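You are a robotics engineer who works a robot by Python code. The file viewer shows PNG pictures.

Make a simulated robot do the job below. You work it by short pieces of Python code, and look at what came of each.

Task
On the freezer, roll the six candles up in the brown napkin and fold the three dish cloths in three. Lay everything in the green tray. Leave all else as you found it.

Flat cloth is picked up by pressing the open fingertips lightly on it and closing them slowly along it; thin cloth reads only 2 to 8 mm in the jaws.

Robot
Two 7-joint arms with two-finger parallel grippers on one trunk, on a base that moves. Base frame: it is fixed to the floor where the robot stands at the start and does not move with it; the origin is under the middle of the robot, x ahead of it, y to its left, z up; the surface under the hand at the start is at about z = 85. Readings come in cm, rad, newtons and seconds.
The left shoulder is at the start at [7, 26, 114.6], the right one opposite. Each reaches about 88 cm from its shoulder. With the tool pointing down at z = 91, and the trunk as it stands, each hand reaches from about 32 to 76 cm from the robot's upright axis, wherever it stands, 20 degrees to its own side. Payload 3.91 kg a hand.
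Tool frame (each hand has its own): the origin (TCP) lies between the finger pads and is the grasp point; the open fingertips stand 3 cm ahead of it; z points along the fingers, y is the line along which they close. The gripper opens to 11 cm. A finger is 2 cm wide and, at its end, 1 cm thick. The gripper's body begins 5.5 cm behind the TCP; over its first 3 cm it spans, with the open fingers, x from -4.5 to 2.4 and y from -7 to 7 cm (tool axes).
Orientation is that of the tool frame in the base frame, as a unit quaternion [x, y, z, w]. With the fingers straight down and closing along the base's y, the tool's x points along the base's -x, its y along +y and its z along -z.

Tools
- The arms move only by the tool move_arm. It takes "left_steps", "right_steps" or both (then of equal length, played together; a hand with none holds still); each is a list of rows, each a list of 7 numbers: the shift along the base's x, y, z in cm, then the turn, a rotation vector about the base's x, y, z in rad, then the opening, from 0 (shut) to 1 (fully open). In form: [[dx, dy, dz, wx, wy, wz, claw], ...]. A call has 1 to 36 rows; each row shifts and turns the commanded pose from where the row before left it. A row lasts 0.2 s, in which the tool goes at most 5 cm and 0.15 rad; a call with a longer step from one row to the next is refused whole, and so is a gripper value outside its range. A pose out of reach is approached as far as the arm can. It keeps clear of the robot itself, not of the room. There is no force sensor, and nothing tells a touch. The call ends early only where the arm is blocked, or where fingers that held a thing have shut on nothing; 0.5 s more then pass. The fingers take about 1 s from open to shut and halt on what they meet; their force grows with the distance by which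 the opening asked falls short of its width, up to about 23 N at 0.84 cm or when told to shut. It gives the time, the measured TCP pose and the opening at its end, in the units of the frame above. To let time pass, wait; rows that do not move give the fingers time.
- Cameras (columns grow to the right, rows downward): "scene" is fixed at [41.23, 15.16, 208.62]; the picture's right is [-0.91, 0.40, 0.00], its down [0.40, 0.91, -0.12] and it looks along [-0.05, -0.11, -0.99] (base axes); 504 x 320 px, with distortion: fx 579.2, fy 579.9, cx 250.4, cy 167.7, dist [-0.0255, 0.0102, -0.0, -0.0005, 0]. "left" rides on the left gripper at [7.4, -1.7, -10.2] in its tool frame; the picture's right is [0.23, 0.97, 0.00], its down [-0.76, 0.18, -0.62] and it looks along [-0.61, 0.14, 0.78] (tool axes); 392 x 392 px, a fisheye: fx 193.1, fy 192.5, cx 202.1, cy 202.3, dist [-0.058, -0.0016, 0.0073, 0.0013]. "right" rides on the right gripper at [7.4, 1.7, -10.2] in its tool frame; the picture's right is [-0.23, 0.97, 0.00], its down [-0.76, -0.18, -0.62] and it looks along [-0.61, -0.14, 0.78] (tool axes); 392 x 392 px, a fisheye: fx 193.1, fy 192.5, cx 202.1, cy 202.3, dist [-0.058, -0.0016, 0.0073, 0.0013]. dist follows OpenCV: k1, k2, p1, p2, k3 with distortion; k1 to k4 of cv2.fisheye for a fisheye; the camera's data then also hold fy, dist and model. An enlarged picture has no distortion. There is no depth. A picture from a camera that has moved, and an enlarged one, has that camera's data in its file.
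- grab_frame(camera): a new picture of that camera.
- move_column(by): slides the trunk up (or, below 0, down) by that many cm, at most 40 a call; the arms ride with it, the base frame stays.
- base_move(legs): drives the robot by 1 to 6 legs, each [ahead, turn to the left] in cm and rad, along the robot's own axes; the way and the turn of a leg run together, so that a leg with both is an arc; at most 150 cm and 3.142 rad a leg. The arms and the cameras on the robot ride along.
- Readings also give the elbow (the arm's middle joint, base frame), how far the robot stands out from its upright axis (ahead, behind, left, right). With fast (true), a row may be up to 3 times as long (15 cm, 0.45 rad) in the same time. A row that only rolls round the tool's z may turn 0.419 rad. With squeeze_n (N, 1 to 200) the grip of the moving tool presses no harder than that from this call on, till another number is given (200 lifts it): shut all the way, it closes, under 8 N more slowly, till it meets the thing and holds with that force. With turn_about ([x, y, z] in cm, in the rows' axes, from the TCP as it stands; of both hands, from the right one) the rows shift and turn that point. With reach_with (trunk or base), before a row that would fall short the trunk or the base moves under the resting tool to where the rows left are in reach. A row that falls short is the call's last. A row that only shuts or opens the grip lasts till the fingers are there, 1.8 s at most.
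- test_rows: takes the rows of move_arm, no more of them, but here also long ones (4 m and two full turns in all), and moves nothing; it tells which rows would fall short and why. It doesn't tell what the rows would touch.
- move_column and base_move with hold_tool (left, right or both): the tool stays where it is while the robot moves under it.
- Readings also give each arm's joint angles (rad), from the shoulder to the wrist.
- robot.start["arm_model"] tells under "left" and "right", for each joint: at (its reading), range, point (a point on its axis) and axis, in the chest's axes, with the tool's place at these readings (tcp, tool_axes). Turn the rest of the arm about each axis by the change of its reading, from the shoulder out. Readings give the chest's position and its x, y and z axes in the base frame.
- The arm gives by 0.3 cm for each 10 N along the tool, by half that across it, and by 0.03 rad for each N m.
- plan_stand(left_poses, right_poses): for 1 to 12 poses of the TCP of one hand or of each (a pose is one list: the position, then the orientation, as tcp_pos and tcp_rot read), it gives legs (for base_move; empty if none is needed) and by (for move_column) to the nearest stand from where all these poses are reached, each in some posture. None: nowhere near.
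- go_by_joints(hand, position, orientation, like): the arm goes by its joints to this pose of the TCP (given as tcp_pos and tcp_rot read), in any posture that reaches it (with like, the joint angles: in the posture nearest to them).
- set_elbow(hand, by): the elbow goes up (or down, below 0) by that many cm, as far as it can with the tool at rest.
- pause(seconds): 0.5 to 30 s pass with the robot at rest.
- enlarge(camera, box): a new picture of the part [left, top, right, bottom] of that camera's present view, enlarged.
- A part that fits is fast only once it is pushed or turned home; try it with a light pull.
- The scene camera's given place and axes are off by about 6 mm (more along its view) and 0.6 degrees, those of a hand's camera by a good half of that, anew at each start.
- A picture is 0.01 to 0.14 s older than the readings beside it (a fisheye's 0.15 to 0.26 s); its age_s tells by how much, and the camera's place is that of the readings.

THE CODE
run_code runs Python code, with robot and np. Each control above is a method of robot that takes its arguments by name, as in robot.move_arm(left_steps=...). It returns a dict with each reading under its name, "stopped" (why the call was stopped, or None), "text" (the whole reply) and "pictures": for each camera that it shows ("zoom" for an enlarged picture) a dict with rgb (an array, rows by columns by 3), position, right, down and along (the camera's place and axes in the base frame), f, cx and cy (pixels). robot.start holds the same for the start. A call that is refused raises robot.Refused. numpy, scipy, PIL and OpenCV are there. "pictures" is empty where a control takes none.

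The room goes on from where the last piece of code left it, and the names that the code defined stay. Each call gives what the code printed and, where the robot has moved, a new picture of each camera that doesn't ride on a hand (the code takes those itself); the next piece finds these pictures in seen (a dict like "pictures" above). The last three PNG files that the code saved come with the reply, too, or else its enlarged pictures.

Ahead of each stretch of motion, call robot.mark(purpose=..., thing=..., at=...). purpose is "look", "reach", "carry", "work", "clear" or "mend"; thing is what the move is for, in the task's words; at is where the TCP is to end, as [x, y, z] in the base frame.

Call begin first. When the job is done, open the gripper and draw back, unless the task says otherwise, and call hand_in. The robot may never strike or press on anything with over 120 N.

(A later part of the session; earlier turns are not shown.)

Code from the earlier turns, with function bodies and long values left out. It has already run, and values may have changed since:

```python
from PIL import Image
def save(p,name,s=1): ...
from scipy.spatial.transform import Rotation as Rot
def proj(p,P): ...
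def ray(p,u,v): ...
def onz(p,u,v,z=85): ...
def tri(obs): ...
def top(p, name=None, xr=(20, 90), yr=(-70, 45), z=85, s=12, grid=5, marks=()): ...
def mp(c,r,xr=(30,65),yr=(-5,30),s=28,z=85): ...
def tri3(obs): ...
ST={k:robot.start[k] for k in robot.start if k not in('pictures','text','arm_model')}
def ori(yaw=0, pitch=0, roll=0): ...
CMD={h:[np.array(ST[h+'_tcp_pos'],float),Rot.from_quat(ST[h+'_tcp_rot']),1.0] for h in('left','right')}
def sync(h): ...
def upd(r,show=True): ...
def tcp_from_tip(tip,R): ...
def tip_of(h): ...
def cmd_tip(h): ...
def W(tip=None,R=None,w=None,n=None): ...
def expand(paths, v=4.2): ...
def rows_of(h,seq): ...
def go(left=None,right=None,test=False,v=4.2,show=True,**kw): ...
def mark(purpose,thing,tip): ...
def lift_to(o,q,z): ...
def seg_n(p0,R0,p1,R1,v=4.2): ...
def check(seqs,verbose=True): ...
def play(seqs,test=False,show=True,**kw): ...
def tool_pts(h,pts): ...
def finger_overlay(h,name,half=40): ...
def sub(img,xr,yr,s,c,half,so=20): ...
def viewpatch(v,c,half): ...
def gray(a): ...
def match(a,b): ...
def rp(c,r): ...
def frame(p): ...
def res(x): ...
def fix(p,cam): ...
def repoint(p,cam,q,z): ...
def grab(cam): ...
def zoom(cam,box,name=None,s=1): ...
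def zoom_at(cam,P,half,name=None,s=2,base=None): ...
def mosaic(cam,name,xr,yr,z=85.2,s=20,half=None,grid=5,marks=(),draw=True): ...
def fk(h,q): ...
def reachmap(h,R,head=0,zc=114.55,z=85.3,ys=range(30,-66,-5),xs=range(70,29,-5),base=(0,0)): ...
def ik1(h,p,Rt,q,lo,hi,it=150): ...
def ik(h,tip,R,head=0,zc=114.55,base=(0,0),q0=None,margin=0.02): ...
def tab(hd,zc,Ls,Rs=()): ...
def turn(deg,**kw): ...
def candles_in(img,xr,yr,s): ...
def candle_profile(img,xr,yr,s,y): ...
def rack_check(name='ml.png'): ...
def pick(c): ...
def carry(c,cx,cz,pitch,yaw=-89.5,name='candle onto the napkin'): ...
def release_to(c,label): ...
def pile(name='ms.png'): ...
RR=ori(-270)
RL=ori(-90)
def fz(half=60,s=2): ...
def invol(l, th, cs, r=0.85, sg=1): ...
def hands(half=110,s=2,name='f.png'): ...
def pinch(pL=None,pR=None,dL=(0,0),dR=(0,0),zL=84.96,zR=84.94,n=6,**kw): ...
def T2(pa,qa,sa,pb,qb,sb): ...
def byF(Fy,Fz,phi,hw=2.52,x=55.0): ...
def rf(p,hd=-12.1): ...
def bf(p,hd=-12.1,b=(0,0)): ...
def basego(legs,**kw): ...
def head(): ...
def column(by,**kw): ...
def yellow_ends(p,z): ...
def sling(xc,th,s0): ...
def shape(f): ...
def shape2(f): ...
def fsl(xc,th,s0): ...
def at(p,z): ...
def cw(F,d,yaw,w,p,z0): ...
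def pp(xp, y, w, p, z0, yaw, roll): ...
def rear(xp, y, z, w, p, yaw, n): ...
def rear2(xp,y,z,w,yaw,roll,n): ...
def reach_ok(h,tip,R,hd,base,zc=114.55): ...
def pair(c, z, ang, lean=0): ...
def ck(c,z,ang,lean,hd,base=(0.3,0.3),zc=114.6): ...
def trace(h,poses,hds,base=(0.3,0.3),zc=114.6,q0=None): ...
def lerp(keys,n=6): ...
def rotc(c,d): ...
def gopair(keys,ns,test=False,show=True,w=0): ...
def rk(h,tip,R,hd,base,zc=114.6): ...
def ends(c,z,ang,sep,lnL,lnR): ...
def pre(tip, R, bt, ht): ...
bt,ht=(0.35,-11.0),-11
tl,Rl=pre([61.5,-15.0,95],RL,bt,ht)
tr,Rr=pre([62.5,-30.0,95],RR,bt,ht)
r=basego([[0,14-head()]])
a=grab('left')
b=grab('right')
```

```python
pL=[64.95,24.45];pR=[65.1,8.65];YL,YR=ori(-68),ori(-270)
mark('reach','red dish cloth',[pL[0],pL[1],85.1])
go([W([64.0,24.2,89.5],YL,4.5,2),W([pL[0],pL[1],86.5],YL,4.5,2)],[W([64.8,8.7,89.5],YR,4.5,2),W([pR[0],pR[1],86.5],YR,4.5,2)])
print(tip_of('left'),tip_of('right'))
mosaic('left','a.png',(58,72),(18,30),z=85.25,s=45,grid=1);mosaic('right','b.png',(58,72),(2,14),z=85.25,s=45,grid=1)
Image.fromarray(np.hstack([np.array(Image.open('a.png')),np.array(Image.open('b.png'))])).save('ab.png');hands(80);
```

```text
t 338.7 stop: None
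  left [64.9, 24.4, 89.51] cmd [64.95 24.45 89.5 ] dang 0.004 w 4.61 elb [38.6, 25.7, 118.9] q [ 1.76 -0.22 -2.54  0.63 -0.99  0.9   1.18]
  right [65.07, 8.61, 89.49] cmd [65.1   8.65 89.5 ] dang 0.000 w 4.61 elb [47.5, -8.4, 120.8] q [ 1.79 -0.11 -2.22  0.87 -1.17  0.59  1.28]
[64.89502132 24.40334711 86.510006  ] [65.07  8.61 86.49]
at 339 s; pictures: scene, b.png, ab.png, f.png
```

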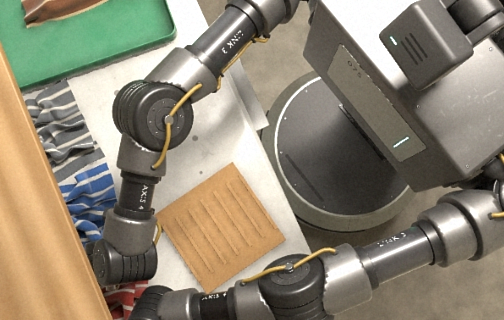

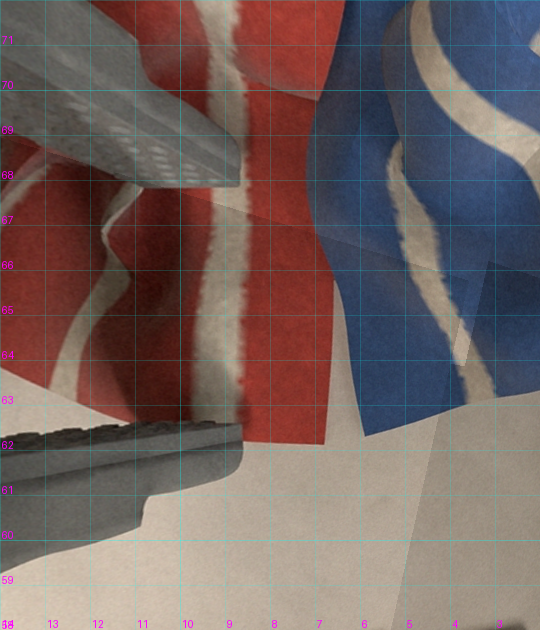

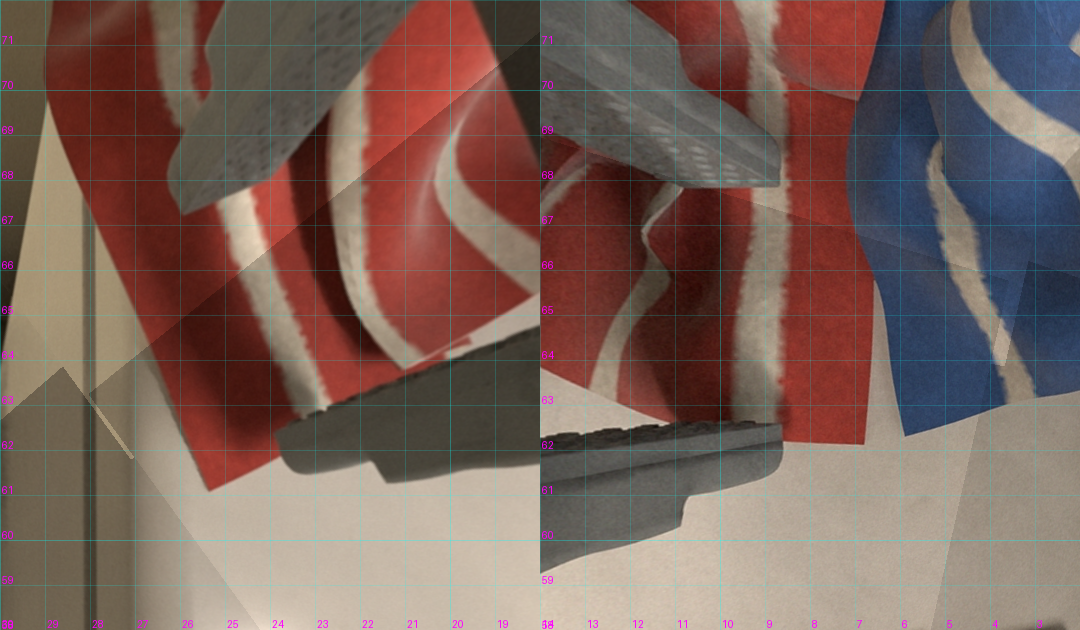

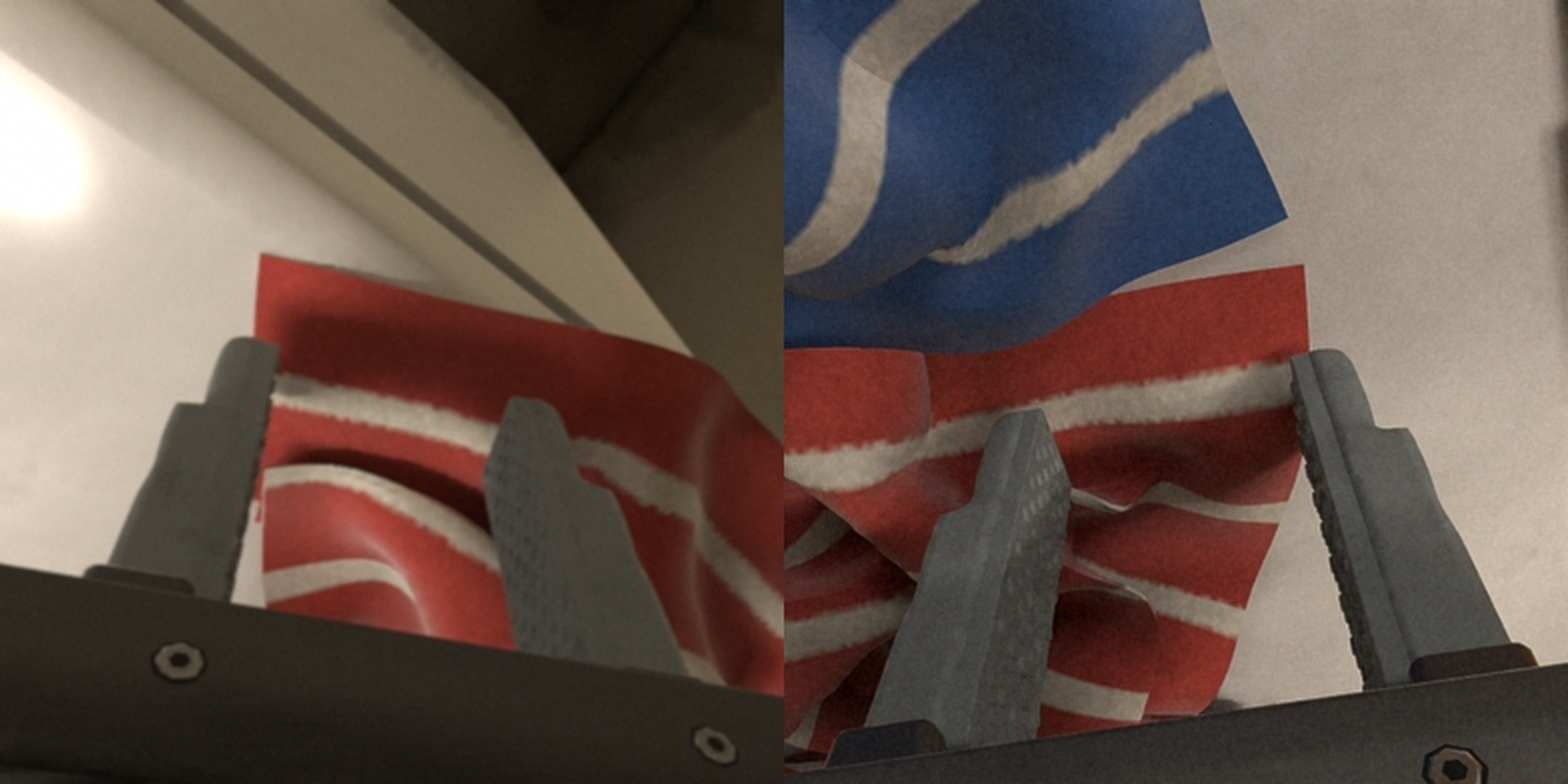

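```python
pL=[64.9,24.6];pR=[65.12,8.55]
pinch(pL,pR,(0.28,0.11),(0.3,0),zL=85.02,zR=85.02,n=8)
print(tip_of('left'),tip_of('right'));hands(80);
```

```text
t 343.8 stop: None
  left [65.1, 24.63, 88.19] cmd [65.18 24.71 88.02] dang 0.005 w 0.25 elb [38.7, 25.5, 117.6] q [ 1.73 -0.23 -2.57  0.6  -0.98  0.9   1.18]
  right [65.32, 8.49, 88.17] cmd [65.42  8.55 88.02] dang 0.004 w 0.25 elb [47.6, -8.4, 119.8] q [ 1.76 -0.11 -2.22  0.86 -1.15  0.57  1.27]
[65.10171554 24.64330442 85.19002999] [65.33272978  8.49424326 85.17003001]
at 344 s; pictures: scene, f.png
```

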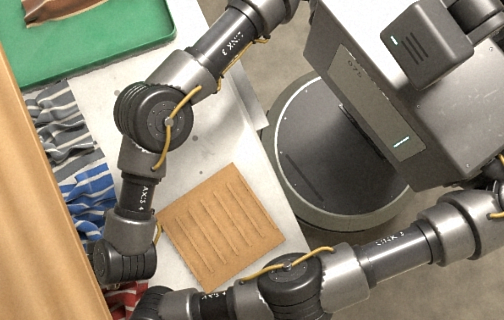

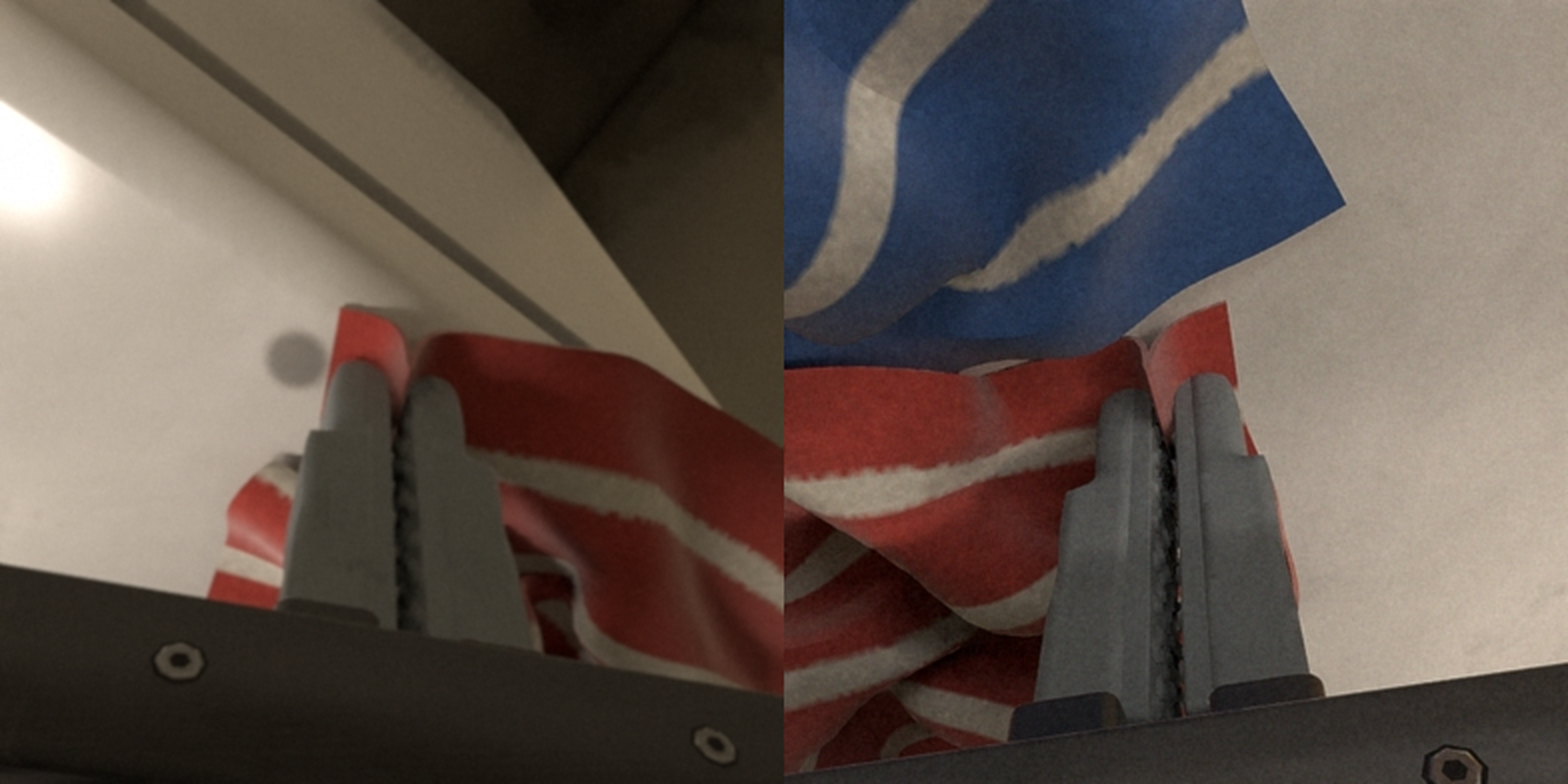

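```python
def gok(keys,ns,test=False,show=True,w=0,start=None,**kw):
    # keys: (cx,cy,z,ang,sep,leanL,leanR); straight from the present pose to the first key
    L=[];R_=[];prev=start
    for k,n in zip(keys,ns):
        k=np.array(k,float)
        if prev is None:
            (tl,Rl),(tr,Rr)=ends(k[:2],*k[2:]);L.append(W(tl,Rl,w,n));R_.append(W(tr,Rr,w,n))
        else:
            for f in np.arange(1,n+1)/n:
                p=prev*(1-f)+k*f;(tl,Rl),(tr,Rr)=ends(p[:2],*p[2:]);L.append(W(tl,Rl,w,1));R_.append(W(tr,Rr,w,1))
        prev=k
    r=go(L,R_,test=test,show=show,**kw)
    if not test:
        global KEY;KEY=prev
    return r
mark('work','red dish cloth',[52,25,107])
gok([(64,16,88.5,96,17.5,3,3),(60,14.5,97,100,22.5,14,14),(55,13,105,102,24.5,28,28)],[2,3,3])
a=grab('left');b=grab('right');save(np.hstack([a['rgb'],b['rgb']]),'f.png',2)
zoom_at('scene',[60,13,98],90,'s.png',2);
```

```text
t 346.9 stop: None
  left [50.87, 24.6, 107.75] cmd [ 51.08  24.69 107.65] dang 0.004 w 0.25 elb [27.4, 41.9, 137.0] q [ 2.25  0.3  -1.94  1.95 -1.2   0.06  1.6 ]
  right [56.01, 0.74, 107.76] cmd [ 56.17   0.72 107.65] dang 0.002 w 0.25 elb [43.7, -24.6, 137.3] q [ 2.26  0.29 -1.93  1.98 -1.23  0.06  1.69]
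at 347 s; pictures: scene, f.png, s.png
```

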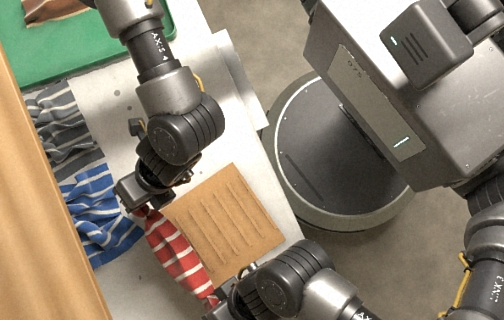

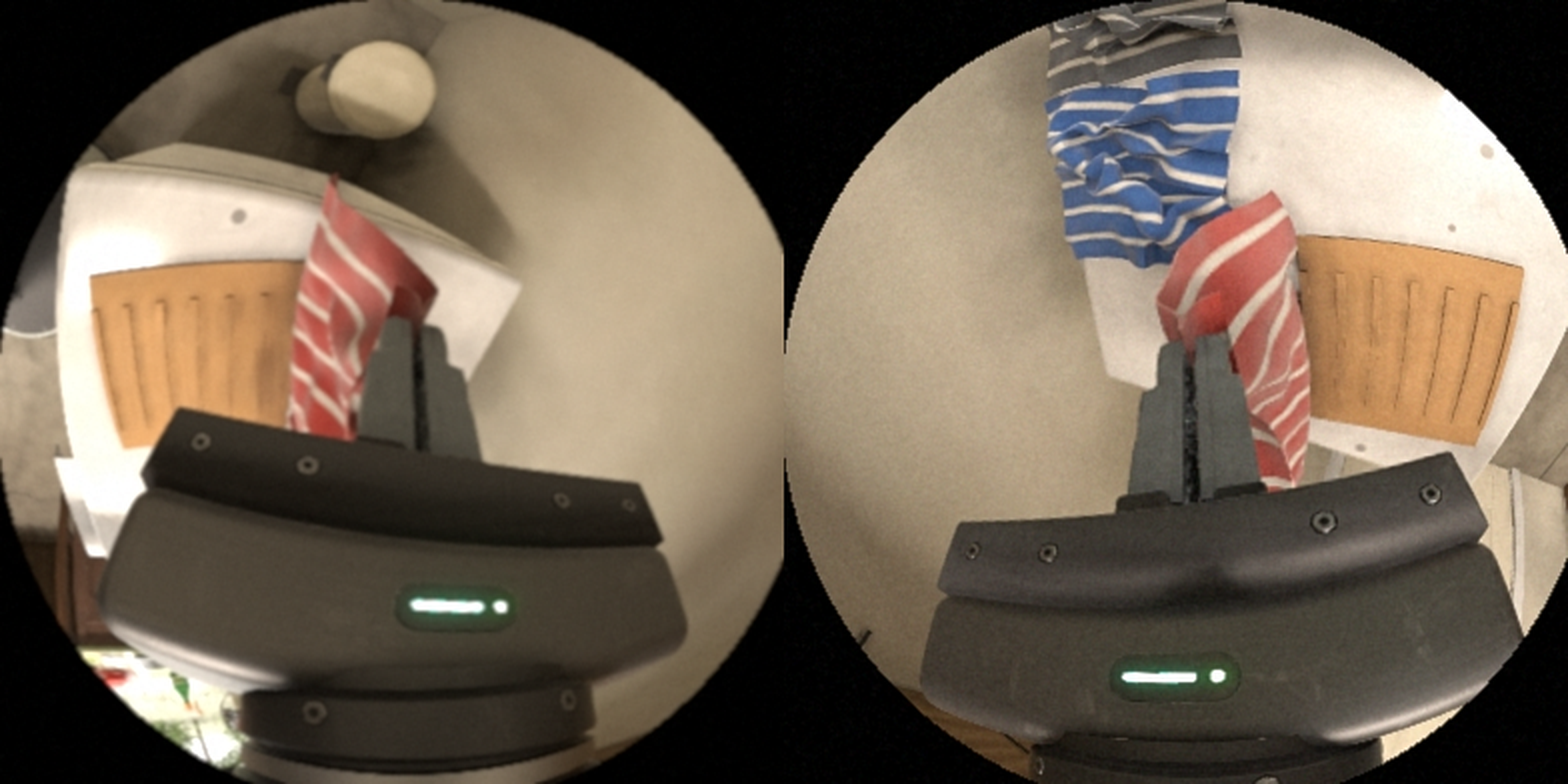

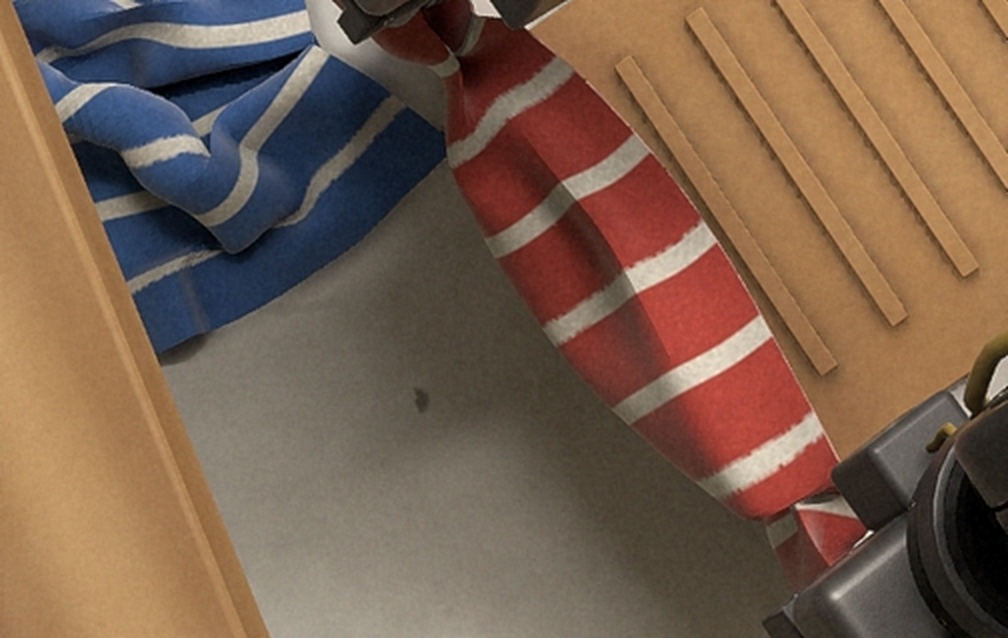

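```python
mosaic('scene','m.png',(46,64),(-4,30),z=104.0,s=28,grid=1,half=50,marks=[tip_of('left'),tip_of('right')])
A=zoom_at('left',[52,27,90],70);B=zoom_at('right',[57,-2,90],70);save(np.hstack([A['rgb'],B['rgb']]),'f.png',2)
for cam,p,uv in(('left',a,(333/2,178/2)),('right',b,(488/2,192/2))):
    d=ray(p,*uv);print(cam,p['position'].round(1),[onz(p,*uv,z).round(1).tolist() for z in(85.3,87,89,91)])
print(tip_of('left'),tip_of('right'))
```

```text
left [ 42.4  30.6 116.5] [[53.6, 29.4, 85.3], [53.0, 29.5, 87.0], [52.2, 29.5, 89.0], [51.5, 29.6, 91.0]]
right [ 51.8  -8.  115.8] [[60.1, -1.3, 85.3], [59.6, -1.7, 87.0], [59.1, -2.2, 89.0], [58.5, -2.6, 91.0]]
[ 52.24015838  24.88436366 105.09636036] [ 57.38762746   1.03250945 105.11111707]
at 347 s; pictures: m.png, f.png
```

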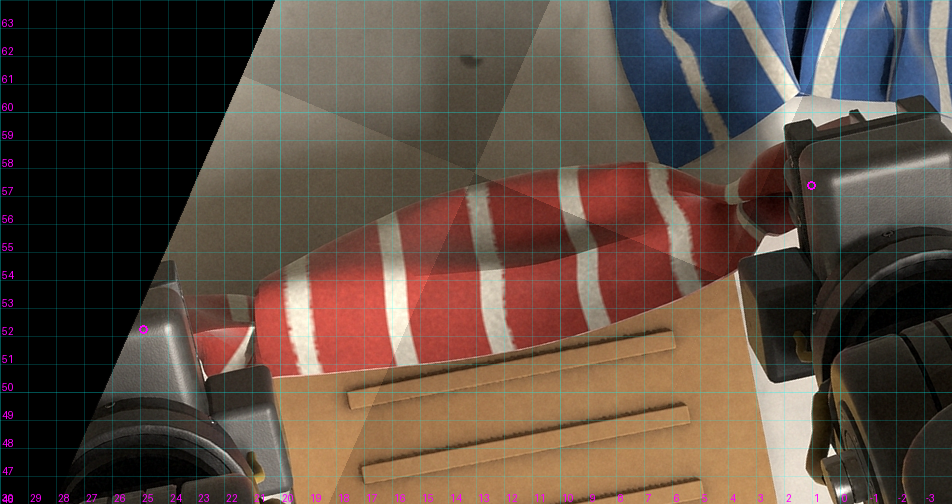

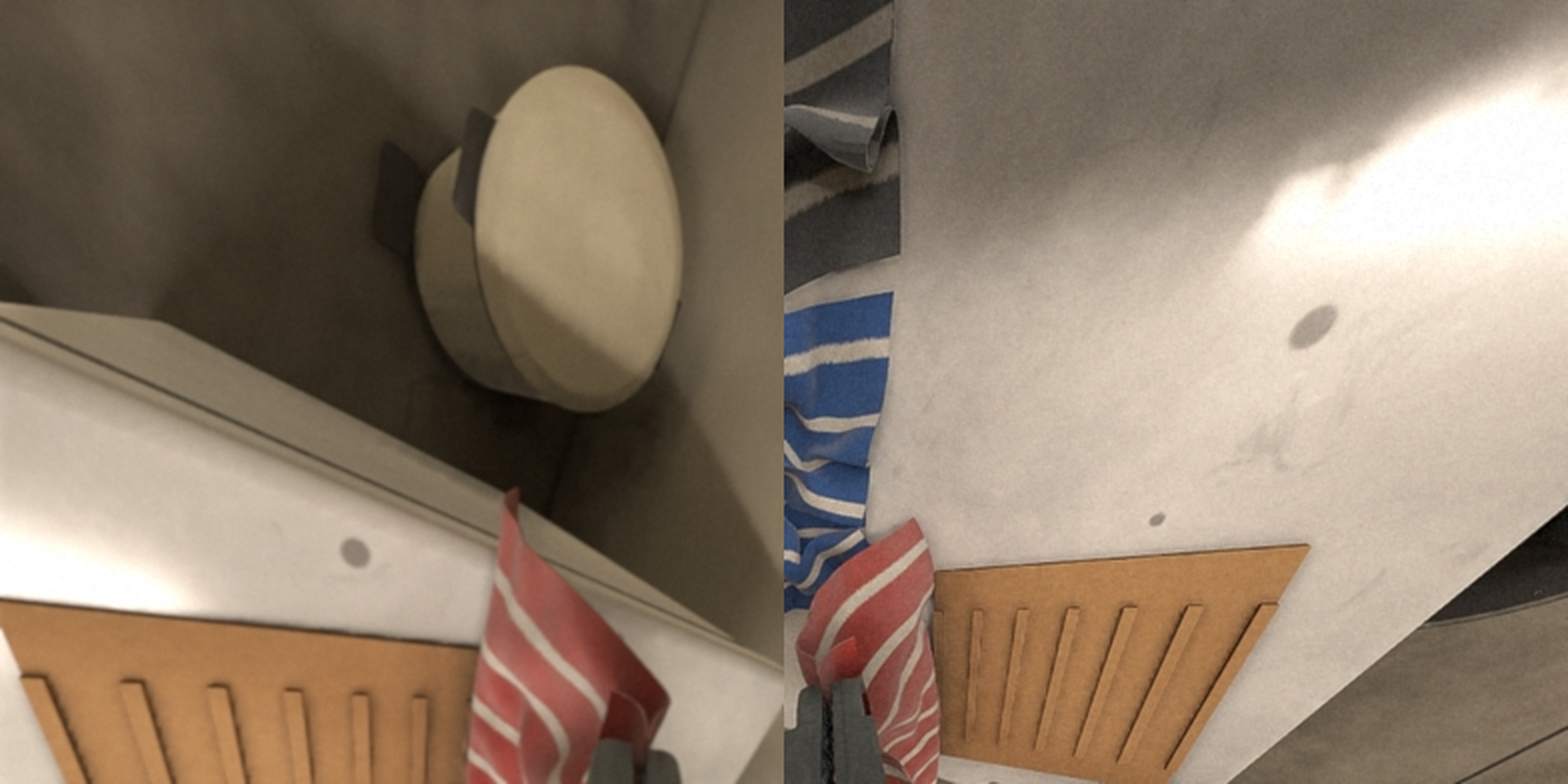

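```python
gok([(53.5,11.5,112,103,27.2,32,32)],[3],start=KEY)
a=grab('left');b=grab('right');save(np.hstack([a['rgb'],b['rgb']]),'f.png',2)
A=zoom_at('left',[52.5,18,93],75);B=zoom_at('right',[55,5,93],75);save(np.hstack([A['rgb'],B['rgb']]),'f2.png',2)
mosaic('scene','m.png',(44,62),(-6,28),z=111.5,s=28,grid=1,half=50,marks=[tip_of('left'),tip_of('right')]);
```

```text
t 349.1 stop: None
  left [48.71, 24.3, 114.65] cmd [ 48.89  24.39 114.54] dang 0.002 w 0.25 elb [22.9, 40.9, 142.1] q [ 2.44  0.3  -1.94  2.   -1.2   0.16  1.66]
  right [54.97, -2.15, 114.55] cmd [ 55.01  -2.11 114.54] dang 0.002 w 0.25 elb [39.2, -28.5, 141.9] q [ 2.45  0.36 -1.96  2.04 -1.2   0.15  1.66]
at 351 s; pictures: scene, f.png, f2.png, m.png
```

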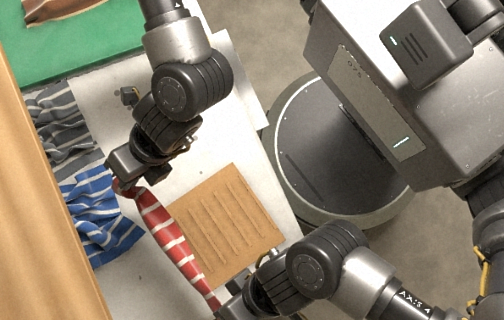

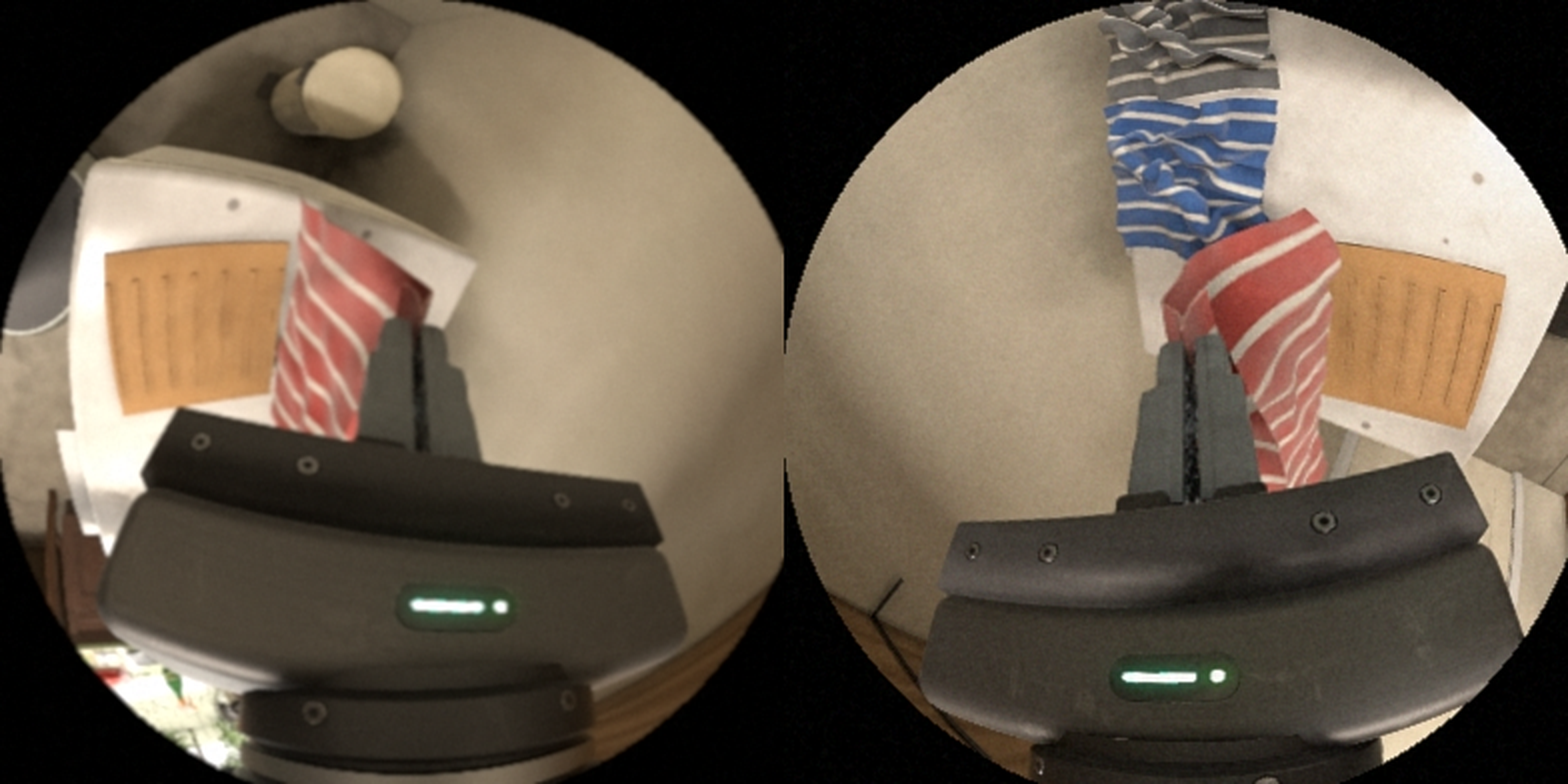

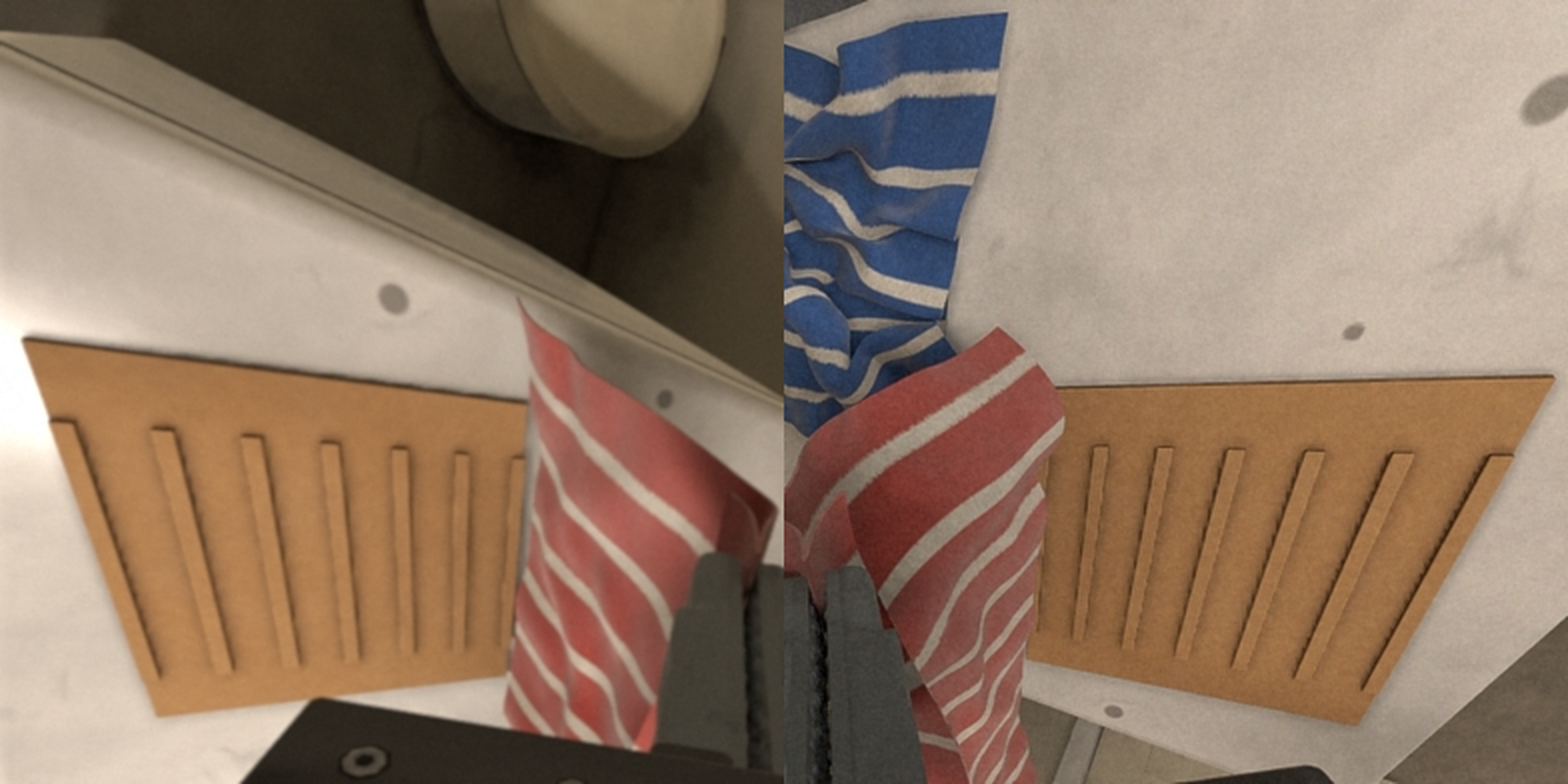

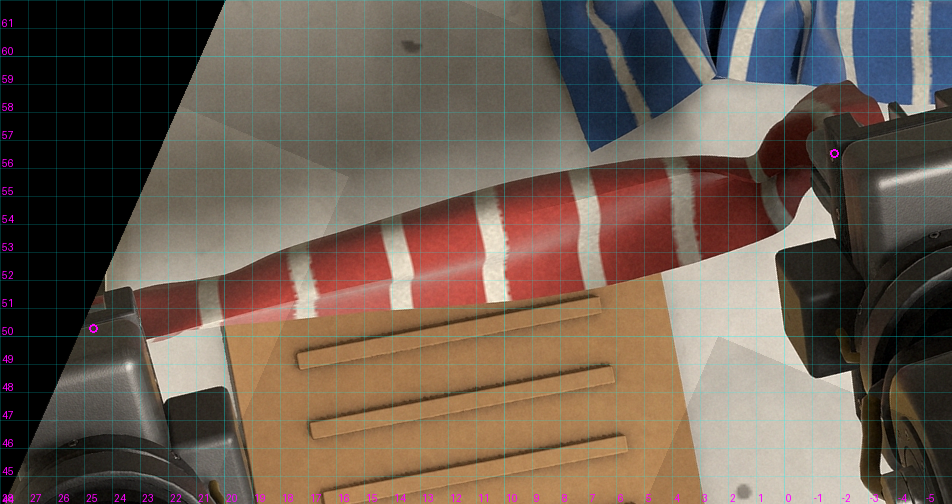

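```python
Lp={3:(532,520),4:(524,575),5:(516,622),6:(508,670),7:(505,715)};Rp_={7:(258,487),6:(260,545),5:(250,597),4:(243,640),3:(240,680)}
for k in Lp: print(k,T2(A,Lp[k],2,B,Rp_[k],2))
print('corner L',[onz(A,520/2,298/2,z).round(1).tolist() for z in(85.2,87,89)],'corner R',[onz(B,215/2,328/2,z).round(1).tolist() for z in(85.2,87,89)])
def onx(p,u,v,x):
    d=ray(p,u,v);return p['position']+d*(x-p['position'][0])/d[0]
for p,pts in((a,[(600,672),(660,640),(700,618),(560,712)]),(b,[(845-784,600),(900-784,645),(960-784,695),(1010-784,735)])):
    print([onx(p,u/2,v/2,82).round(1).tolist() for u,v in pts])
za=zoom('left',[250,280,380,392],'za.png',2);zb=zoom('right',[10,270,140,392],'zb.png',2)
```

```text
3 (array([53.24, 17.44, 92.34]), [0.17, 0.17])
4 (array([53.74, 14.12, 92.35]), [0.11, 0.11])
5 (array([54.1 , 10.93, 92.31]), [0.13, 0.13])
6 (array([54.42,  7.43, 92.42]), [0.18, 0.18])
7 (array([55.12,  4.03, 92.77]), [0.03, 0.03])
corner L [[52.7, 26.5, 85.2], [52.1, 26.7, 87.0], [51.4, 26.9, 89.0]] corner R [[60.8, -0.5, 85.2], [60.3, -1.0, 87.0], [59.7, -1.6, 89.0]]
[[82.0, -3.0, 138.1], [82.0, 7.0, 138.7], [82.0, 12.8, 139.6], [82.0, -13.7, 141.6]]
[[82.0, 17.9, 140.5], [82.0, 30.4, 143.3], [82.0, 53.0, 150.7], [82.0, 91.0, 165.4]]
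at 351 s; pictures: za.png, zb.png
```

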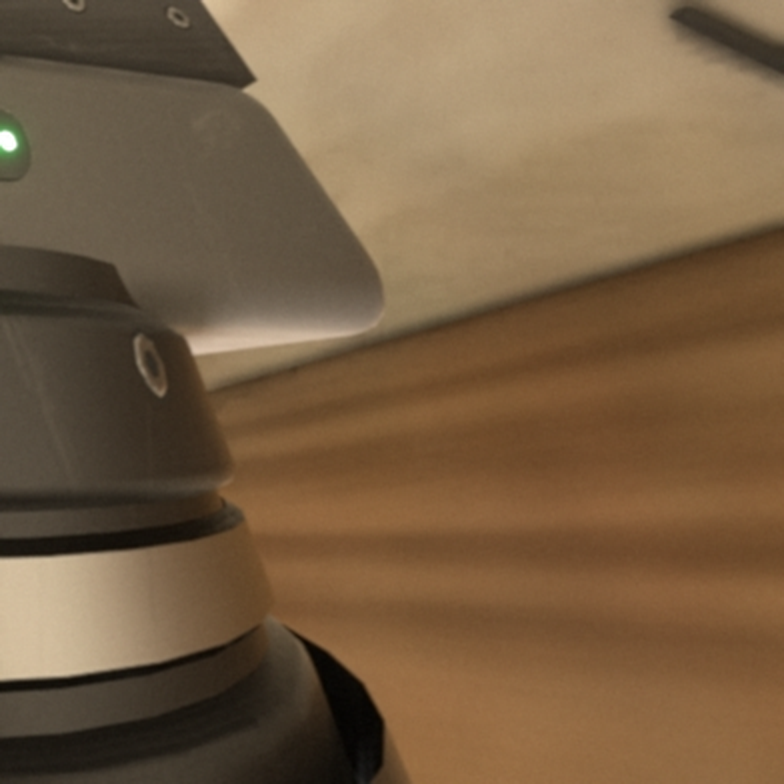

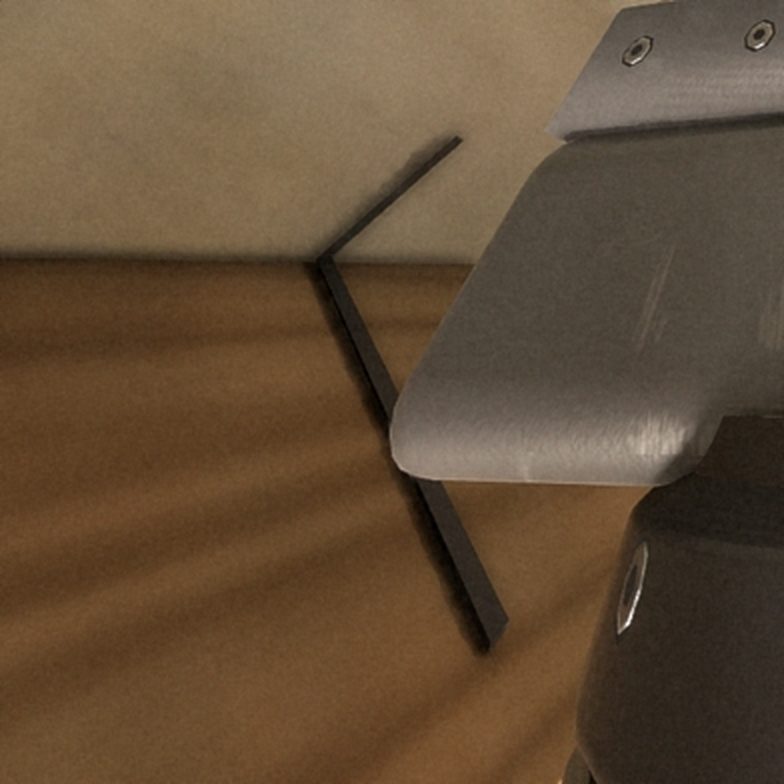

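```python
import inspect
print(KEY, CMD.keys())
print({k:v for k,v in ST.items() if k not in('pictures','text')})
r=robot.grab_frame(camera='scene')
from PIL import Image
Image.fromarray(r['pictures']['scene']['rgb']).resize((1008,640)).save('s.png')
```

```text
[ 53.5  11.5 112.  103.   27.2  32.   32. ] dict_keys(['left', 'right'])
{'stopped': None, 'time': 349.1, 'left_tcp_pos': [48.71, 24.3, 114.65], 'left_tcp_rot': [0.599, 0.752, 0.216, 0.171], 'left_grip_width': 0.25, 'left_joint angles': [2.44, 0.3, -1.937, 2.0, -1.196, 0.157, 1.66], 'left_elbow': [22.9, 40.9, 142.1], 'right_tcp_pos': [54.97, -2.15, 114.55], 'right_tcp_rot': [0.753, -0.598, 0.171, -0.216], 'right_grip_width': 0.25, 'right_joint angles': [2.454, 0.365, -1.96, 2.044, -1.203, 0.15, 1.66], 'right_elbow': [39.2, -28.5, 141.9], 'trunk travel left (down, up)': [-65.5, 28.5], 'robot x, y, heading': [0.6, -0.23, 0.242], 'stands out': [56.0, 28.0, 41.0, 44.0], 'chest position': [0.34, -0.14, 114.52], 'chest axes': [[0.9709, 0.2394, -0.0003], [-0.2394, 0.9709, 0.0], [0.0003, 0.0001, 1.0]], 'right hand out of reach, approached as far as the arm can': 'row 4 (row 4: joint 7 at its end (1 is at the shoulder); short by 1.9 cm and 0.0 rad)', "left joints allow a turn about the tool's z of": [4.712, -1.396], "right joints allow a turn about the tool's z of": [1.222, -4.712], 'stopped in row 4 (right hand)': 'the held thing left the tool; the commanded pose is now the measured one', 'stopped in row 6 (right hand)': 'the held thing left the tool; the commanded pose is now the measured one', 'stopped in leg 1': "the robot was blocked (the scanner: something stands in the base's way); the commanded pose is now the measured one"}
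at 351 s; pictures: s.png
```

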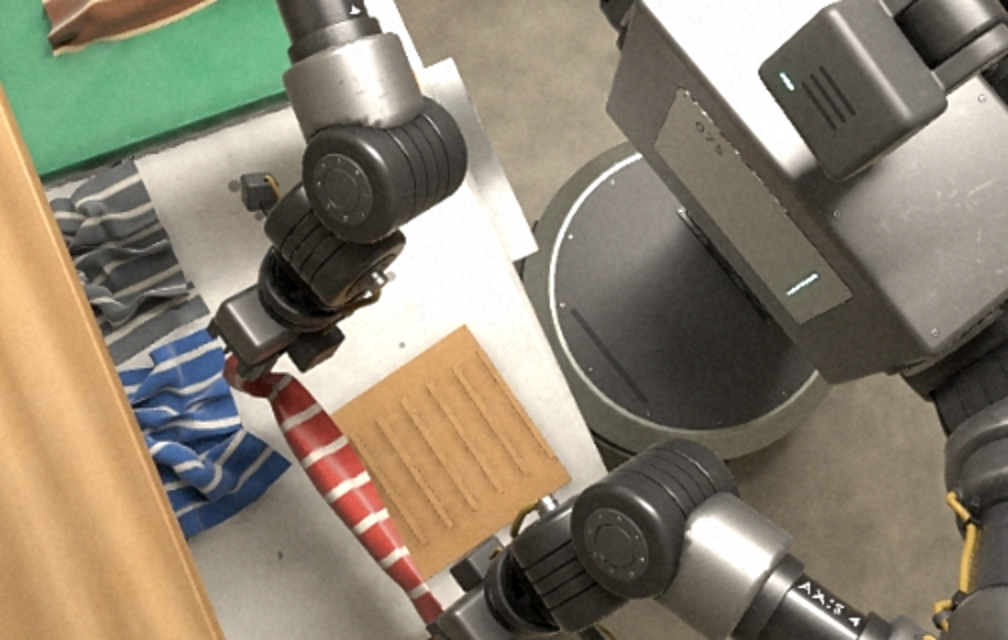

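```python
a=grab('left');b=grab('right')
Image.fromarray(np.hstack([a['rgb'],b['rgb']]).astype('uint8')).resize((1568,784),Image.LANCZOS).save('f.png')
```

```text
at 351 s; pictures: f.png
```

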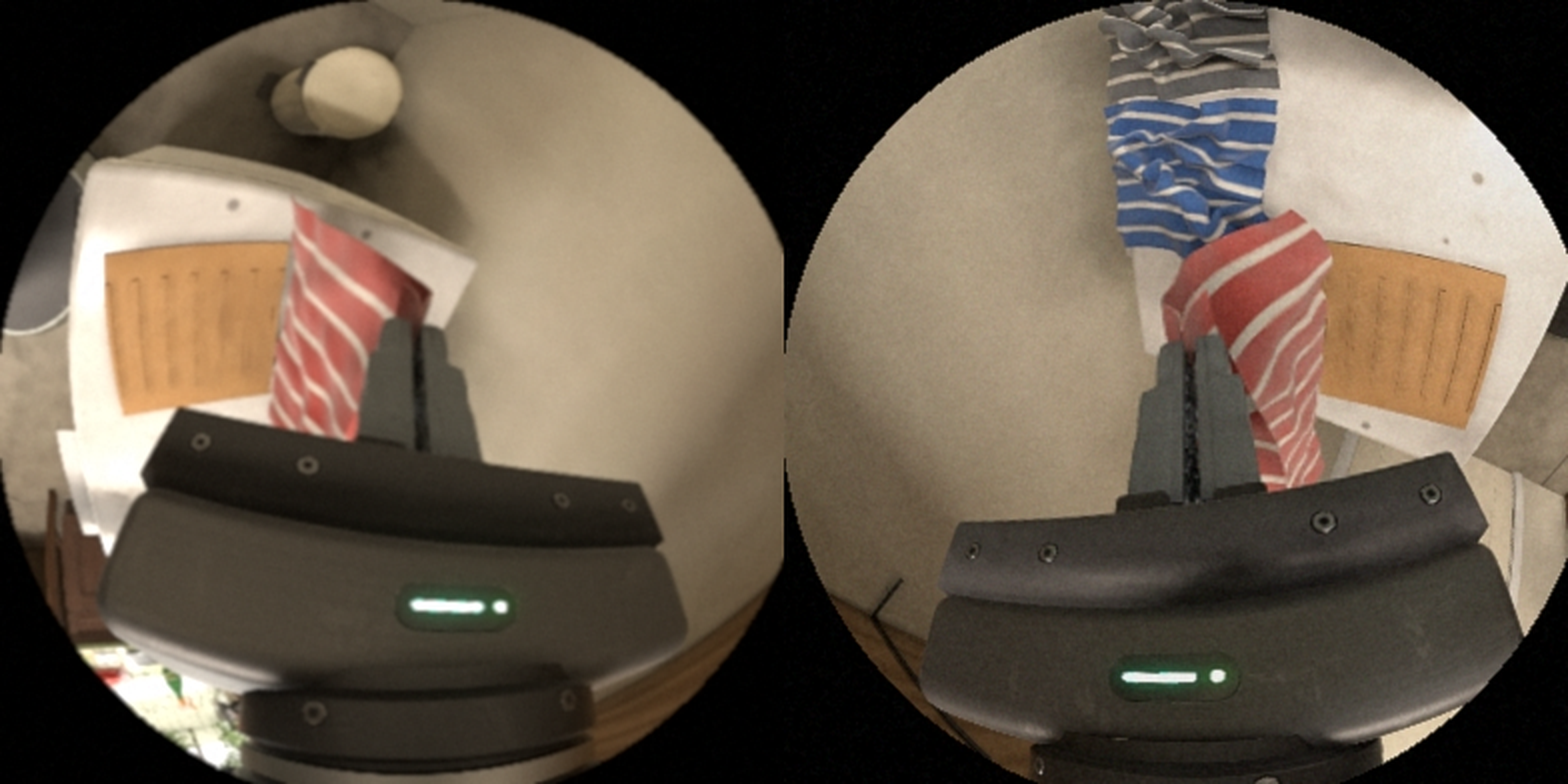

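```python
def reach_keys(keys,hd,base,zc=114.6):
    for k in keys:
        (tl,Rl),(tr,Rr)=ends(k[:2],*k[2:])
        print(np.round(k,1),rk('left',tl,Rl,hd,base,zc),rk('right',tr,Rr,hd,base,zc))
for cx in (55,56):
  for hd,base in ((-41,(0.3,-11)),(-44,(0.3,-12))):
    print(cx,hd,base)
    reach_keys([(cx,-46,110.5,-3,27.5,50,0),(cx,-45,105,-3,27.5,40,0),(cx,-36.4,97.5,-3,27.5,25,0),(cx,-44.6,88.7,-3,27.5,15,0),(cx,-44.6,88.7,-3,27.5,0,0),(cx,-41.4,85.5,-3,27.5,0,0),(cx,-39.4,90,-3,27.5,0,0)],hd,base)
```

```text
55 -41 (0.3, -11)
[ 55.  -46.  110.5  -3.   27.5  50.    0. ] 0.0 0.0
[ 55.  -45.  105.   -3.   27.5  40.    0. ] 0.0 0.0
[ 55.  -36.4  97.5  -3.   27.5  25.    0. ] 0.0 0.0
[ 55.  -44.6  88.7  -3.   27.5  15.    0. ] 0.0 0.0
[ 55.  -44.6  88.7  -3.   27.5   0.    0. ] 2.5 0.0
[ 55.  -41.4  85.5  -3.   27.5   0.    0. ] 0.8 0.0
[ 55.  -39.4  90.   -3.   27.5   0.    0. ] 0.0 0.0
55 -44 (0.3, -12)
[ 55.  -46.  110.5  -3.   27.5  50.    0. ] 0.0 0.0
[ 55.  -45.  105.   -3.   27.5  40.    0. ] 0.0 0.0
[ 55.  -36.4  97.5  -3.   27.5  25.    0. ] 0.0 0.0
[ 55.  -44.6  88.7  -3.   27.5  15.    0. ] 0.0 0.0
[ 55.  -44.6  88.7  -3.   27.5   0.    0. ] 1.0 0.0
[ 55.  -41.4  85.5  -3.   27.5   0.    0. ] 0.0 0.0
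[ 55.  -39.4  90.   -3.   27.5   0.    0. ] 0.0 0.0
56 -41 (0.3, -11)
[ 56.  -46.  110.5  -3.   27.5  50.    0. ] 0.0 0.0
[ 56.  -45.  105.   -3.   27.5  40.    0. ] 0.0 0.0
[ 56.  -36.4  97.5  -3.   27.5  25.    0. ] 0.0 0.0
[ 56.  -44.6  88.7  -3.   27.5  15.    0. ] 0.0 0.0
[ 56.  -44.6  88.7  -3.   27.5   0.    0. ] 3.0 0.0
[ 56.  -41.4  85.5  -3.   27.5   0.    0. ] 1.3 0.0
[ 56.  -39.4  90.   -3.   27.5   0.    0. ] 0.5 0.0
56 -44 (0.3, -12)
[ 56.  -46.  110.5  -3.   27.5  50.    0. ] 0.0 0.0
[ 56.  -45.  105.   -3.   27.5  40.    0. ] 0.0 0.0
[ 56.  -36.4  97.5  -3.   27.5  25.    0. ] 0.0 0.0
[ 56.  -44.6  88.7  -3.   27.5  15.    0. ] 0.0 0.0
[ 56.  -44.6  88.7  -3.   27.5   0.    0. ] 1.5 0.0
[ 56.  -41.4  85.5  -3.   27.5   0.    0. ] 0.0 0.0
[ 56.  -39.4  90.   -3.   27.5   0.    0. ] 0.0 0.0
at 351 s; pictures: none, as the robot has not moved
```

```python
import os,glob
print(sorted([(round(os.path.getmtime(f)),f) for f in glob.glob('*.png')]))
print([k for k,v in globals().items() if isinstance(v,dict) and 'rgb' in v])
st=robot.start['pictures']
print(st.keys())
ims=[np.asarray(st[k]['rgb']) for k in st if k!='scene']
if ims: Image.fromarray(np.hstack(ims).astype('uint8')).resize((1568,784),Image.LANCZOS).save('f.png')
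```

```text
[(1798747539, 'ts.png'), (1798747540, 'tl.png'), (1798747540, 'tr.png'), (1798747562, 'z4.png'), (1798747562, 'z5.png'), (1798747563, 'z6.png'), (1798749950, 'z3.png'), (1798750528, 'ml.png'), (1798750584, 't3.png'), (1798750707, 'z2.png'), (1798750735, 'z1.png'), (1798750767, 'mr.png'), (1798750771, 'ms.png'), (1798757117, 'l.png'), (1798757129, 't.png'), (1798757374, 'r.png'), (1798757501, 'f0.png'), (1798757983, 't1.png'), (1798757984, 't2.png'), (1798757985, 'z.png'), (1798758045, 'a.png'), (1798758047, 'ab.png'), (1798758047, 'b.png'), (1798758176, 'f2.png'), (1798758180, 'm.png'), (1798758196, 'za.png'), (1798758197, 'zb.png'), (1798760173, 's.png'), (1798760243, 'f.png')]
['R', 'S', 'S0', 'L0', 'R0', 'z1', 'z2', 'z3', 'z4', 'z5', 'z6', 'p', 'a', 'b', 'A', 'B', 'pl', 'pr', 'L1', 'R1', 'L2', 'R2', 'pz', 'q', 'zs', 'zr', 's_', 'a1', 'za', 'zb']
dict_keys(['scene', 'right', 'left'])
at 351 s; pictures: f.png
```

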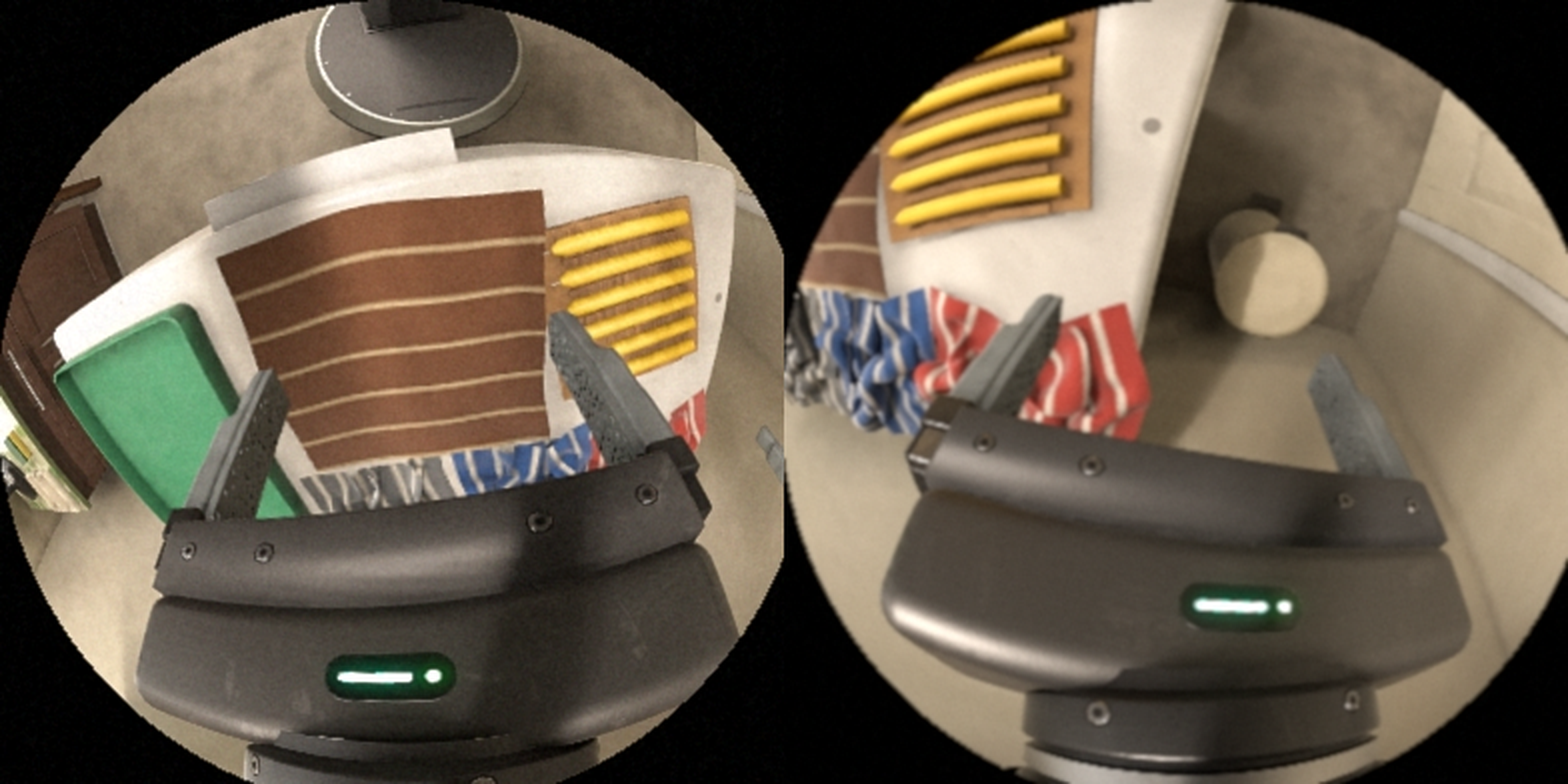

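```python
mark('carry','red dish cloth',(55,-46,110.5))
r=basego([[-10.4,0],[0,-57.9],[13.6,0]])
print(r['text'][:600])
print(tip_of('left'),tip_of('right'))
```

```text
base [0.03, -12.18, -0.77] None [-0.02, -12.16, 114.52] -44.28
time: 356.7
left_tcp_pos: [46.28, -40.33, 114.69]
left_tcp_rot: [0.888, 0.367, 0.106, 0.255]
left_grip_width: 0.25
left_joint angles: [2.438, 0.3, -1.936, 2.0, -1.199, 0.157, 1.662]
left_elbow: [46.9, -9.7, 142.0]
right_tcp_pos: [27.13, -59.64, 114.65]
right_tcp_rot: [-0.364, 0.889, -0.256, 0.105]
right_grip_width: 0.25
right_joint angles: [2.454, 0.361, -1.958, 2.042, -1.208, 0.152, 1.667]
right_elbow: [-3.4, -60.2, 141.9]
trunk travel left (down, up): [-65.5, 28.5]
robot x, y, heading: [0.03, -12.18, -0.77]
stands out: [55.0, 28.0, 41.0, 44.0]
chest position: [-0.02, -12.16, 114.52]
chest ax
[ 47.40684819 -41.45579765 112.14779765] [ 28.24987056 -60.77689115 112.1096519 ]
at 357 s; pictures: scene
```

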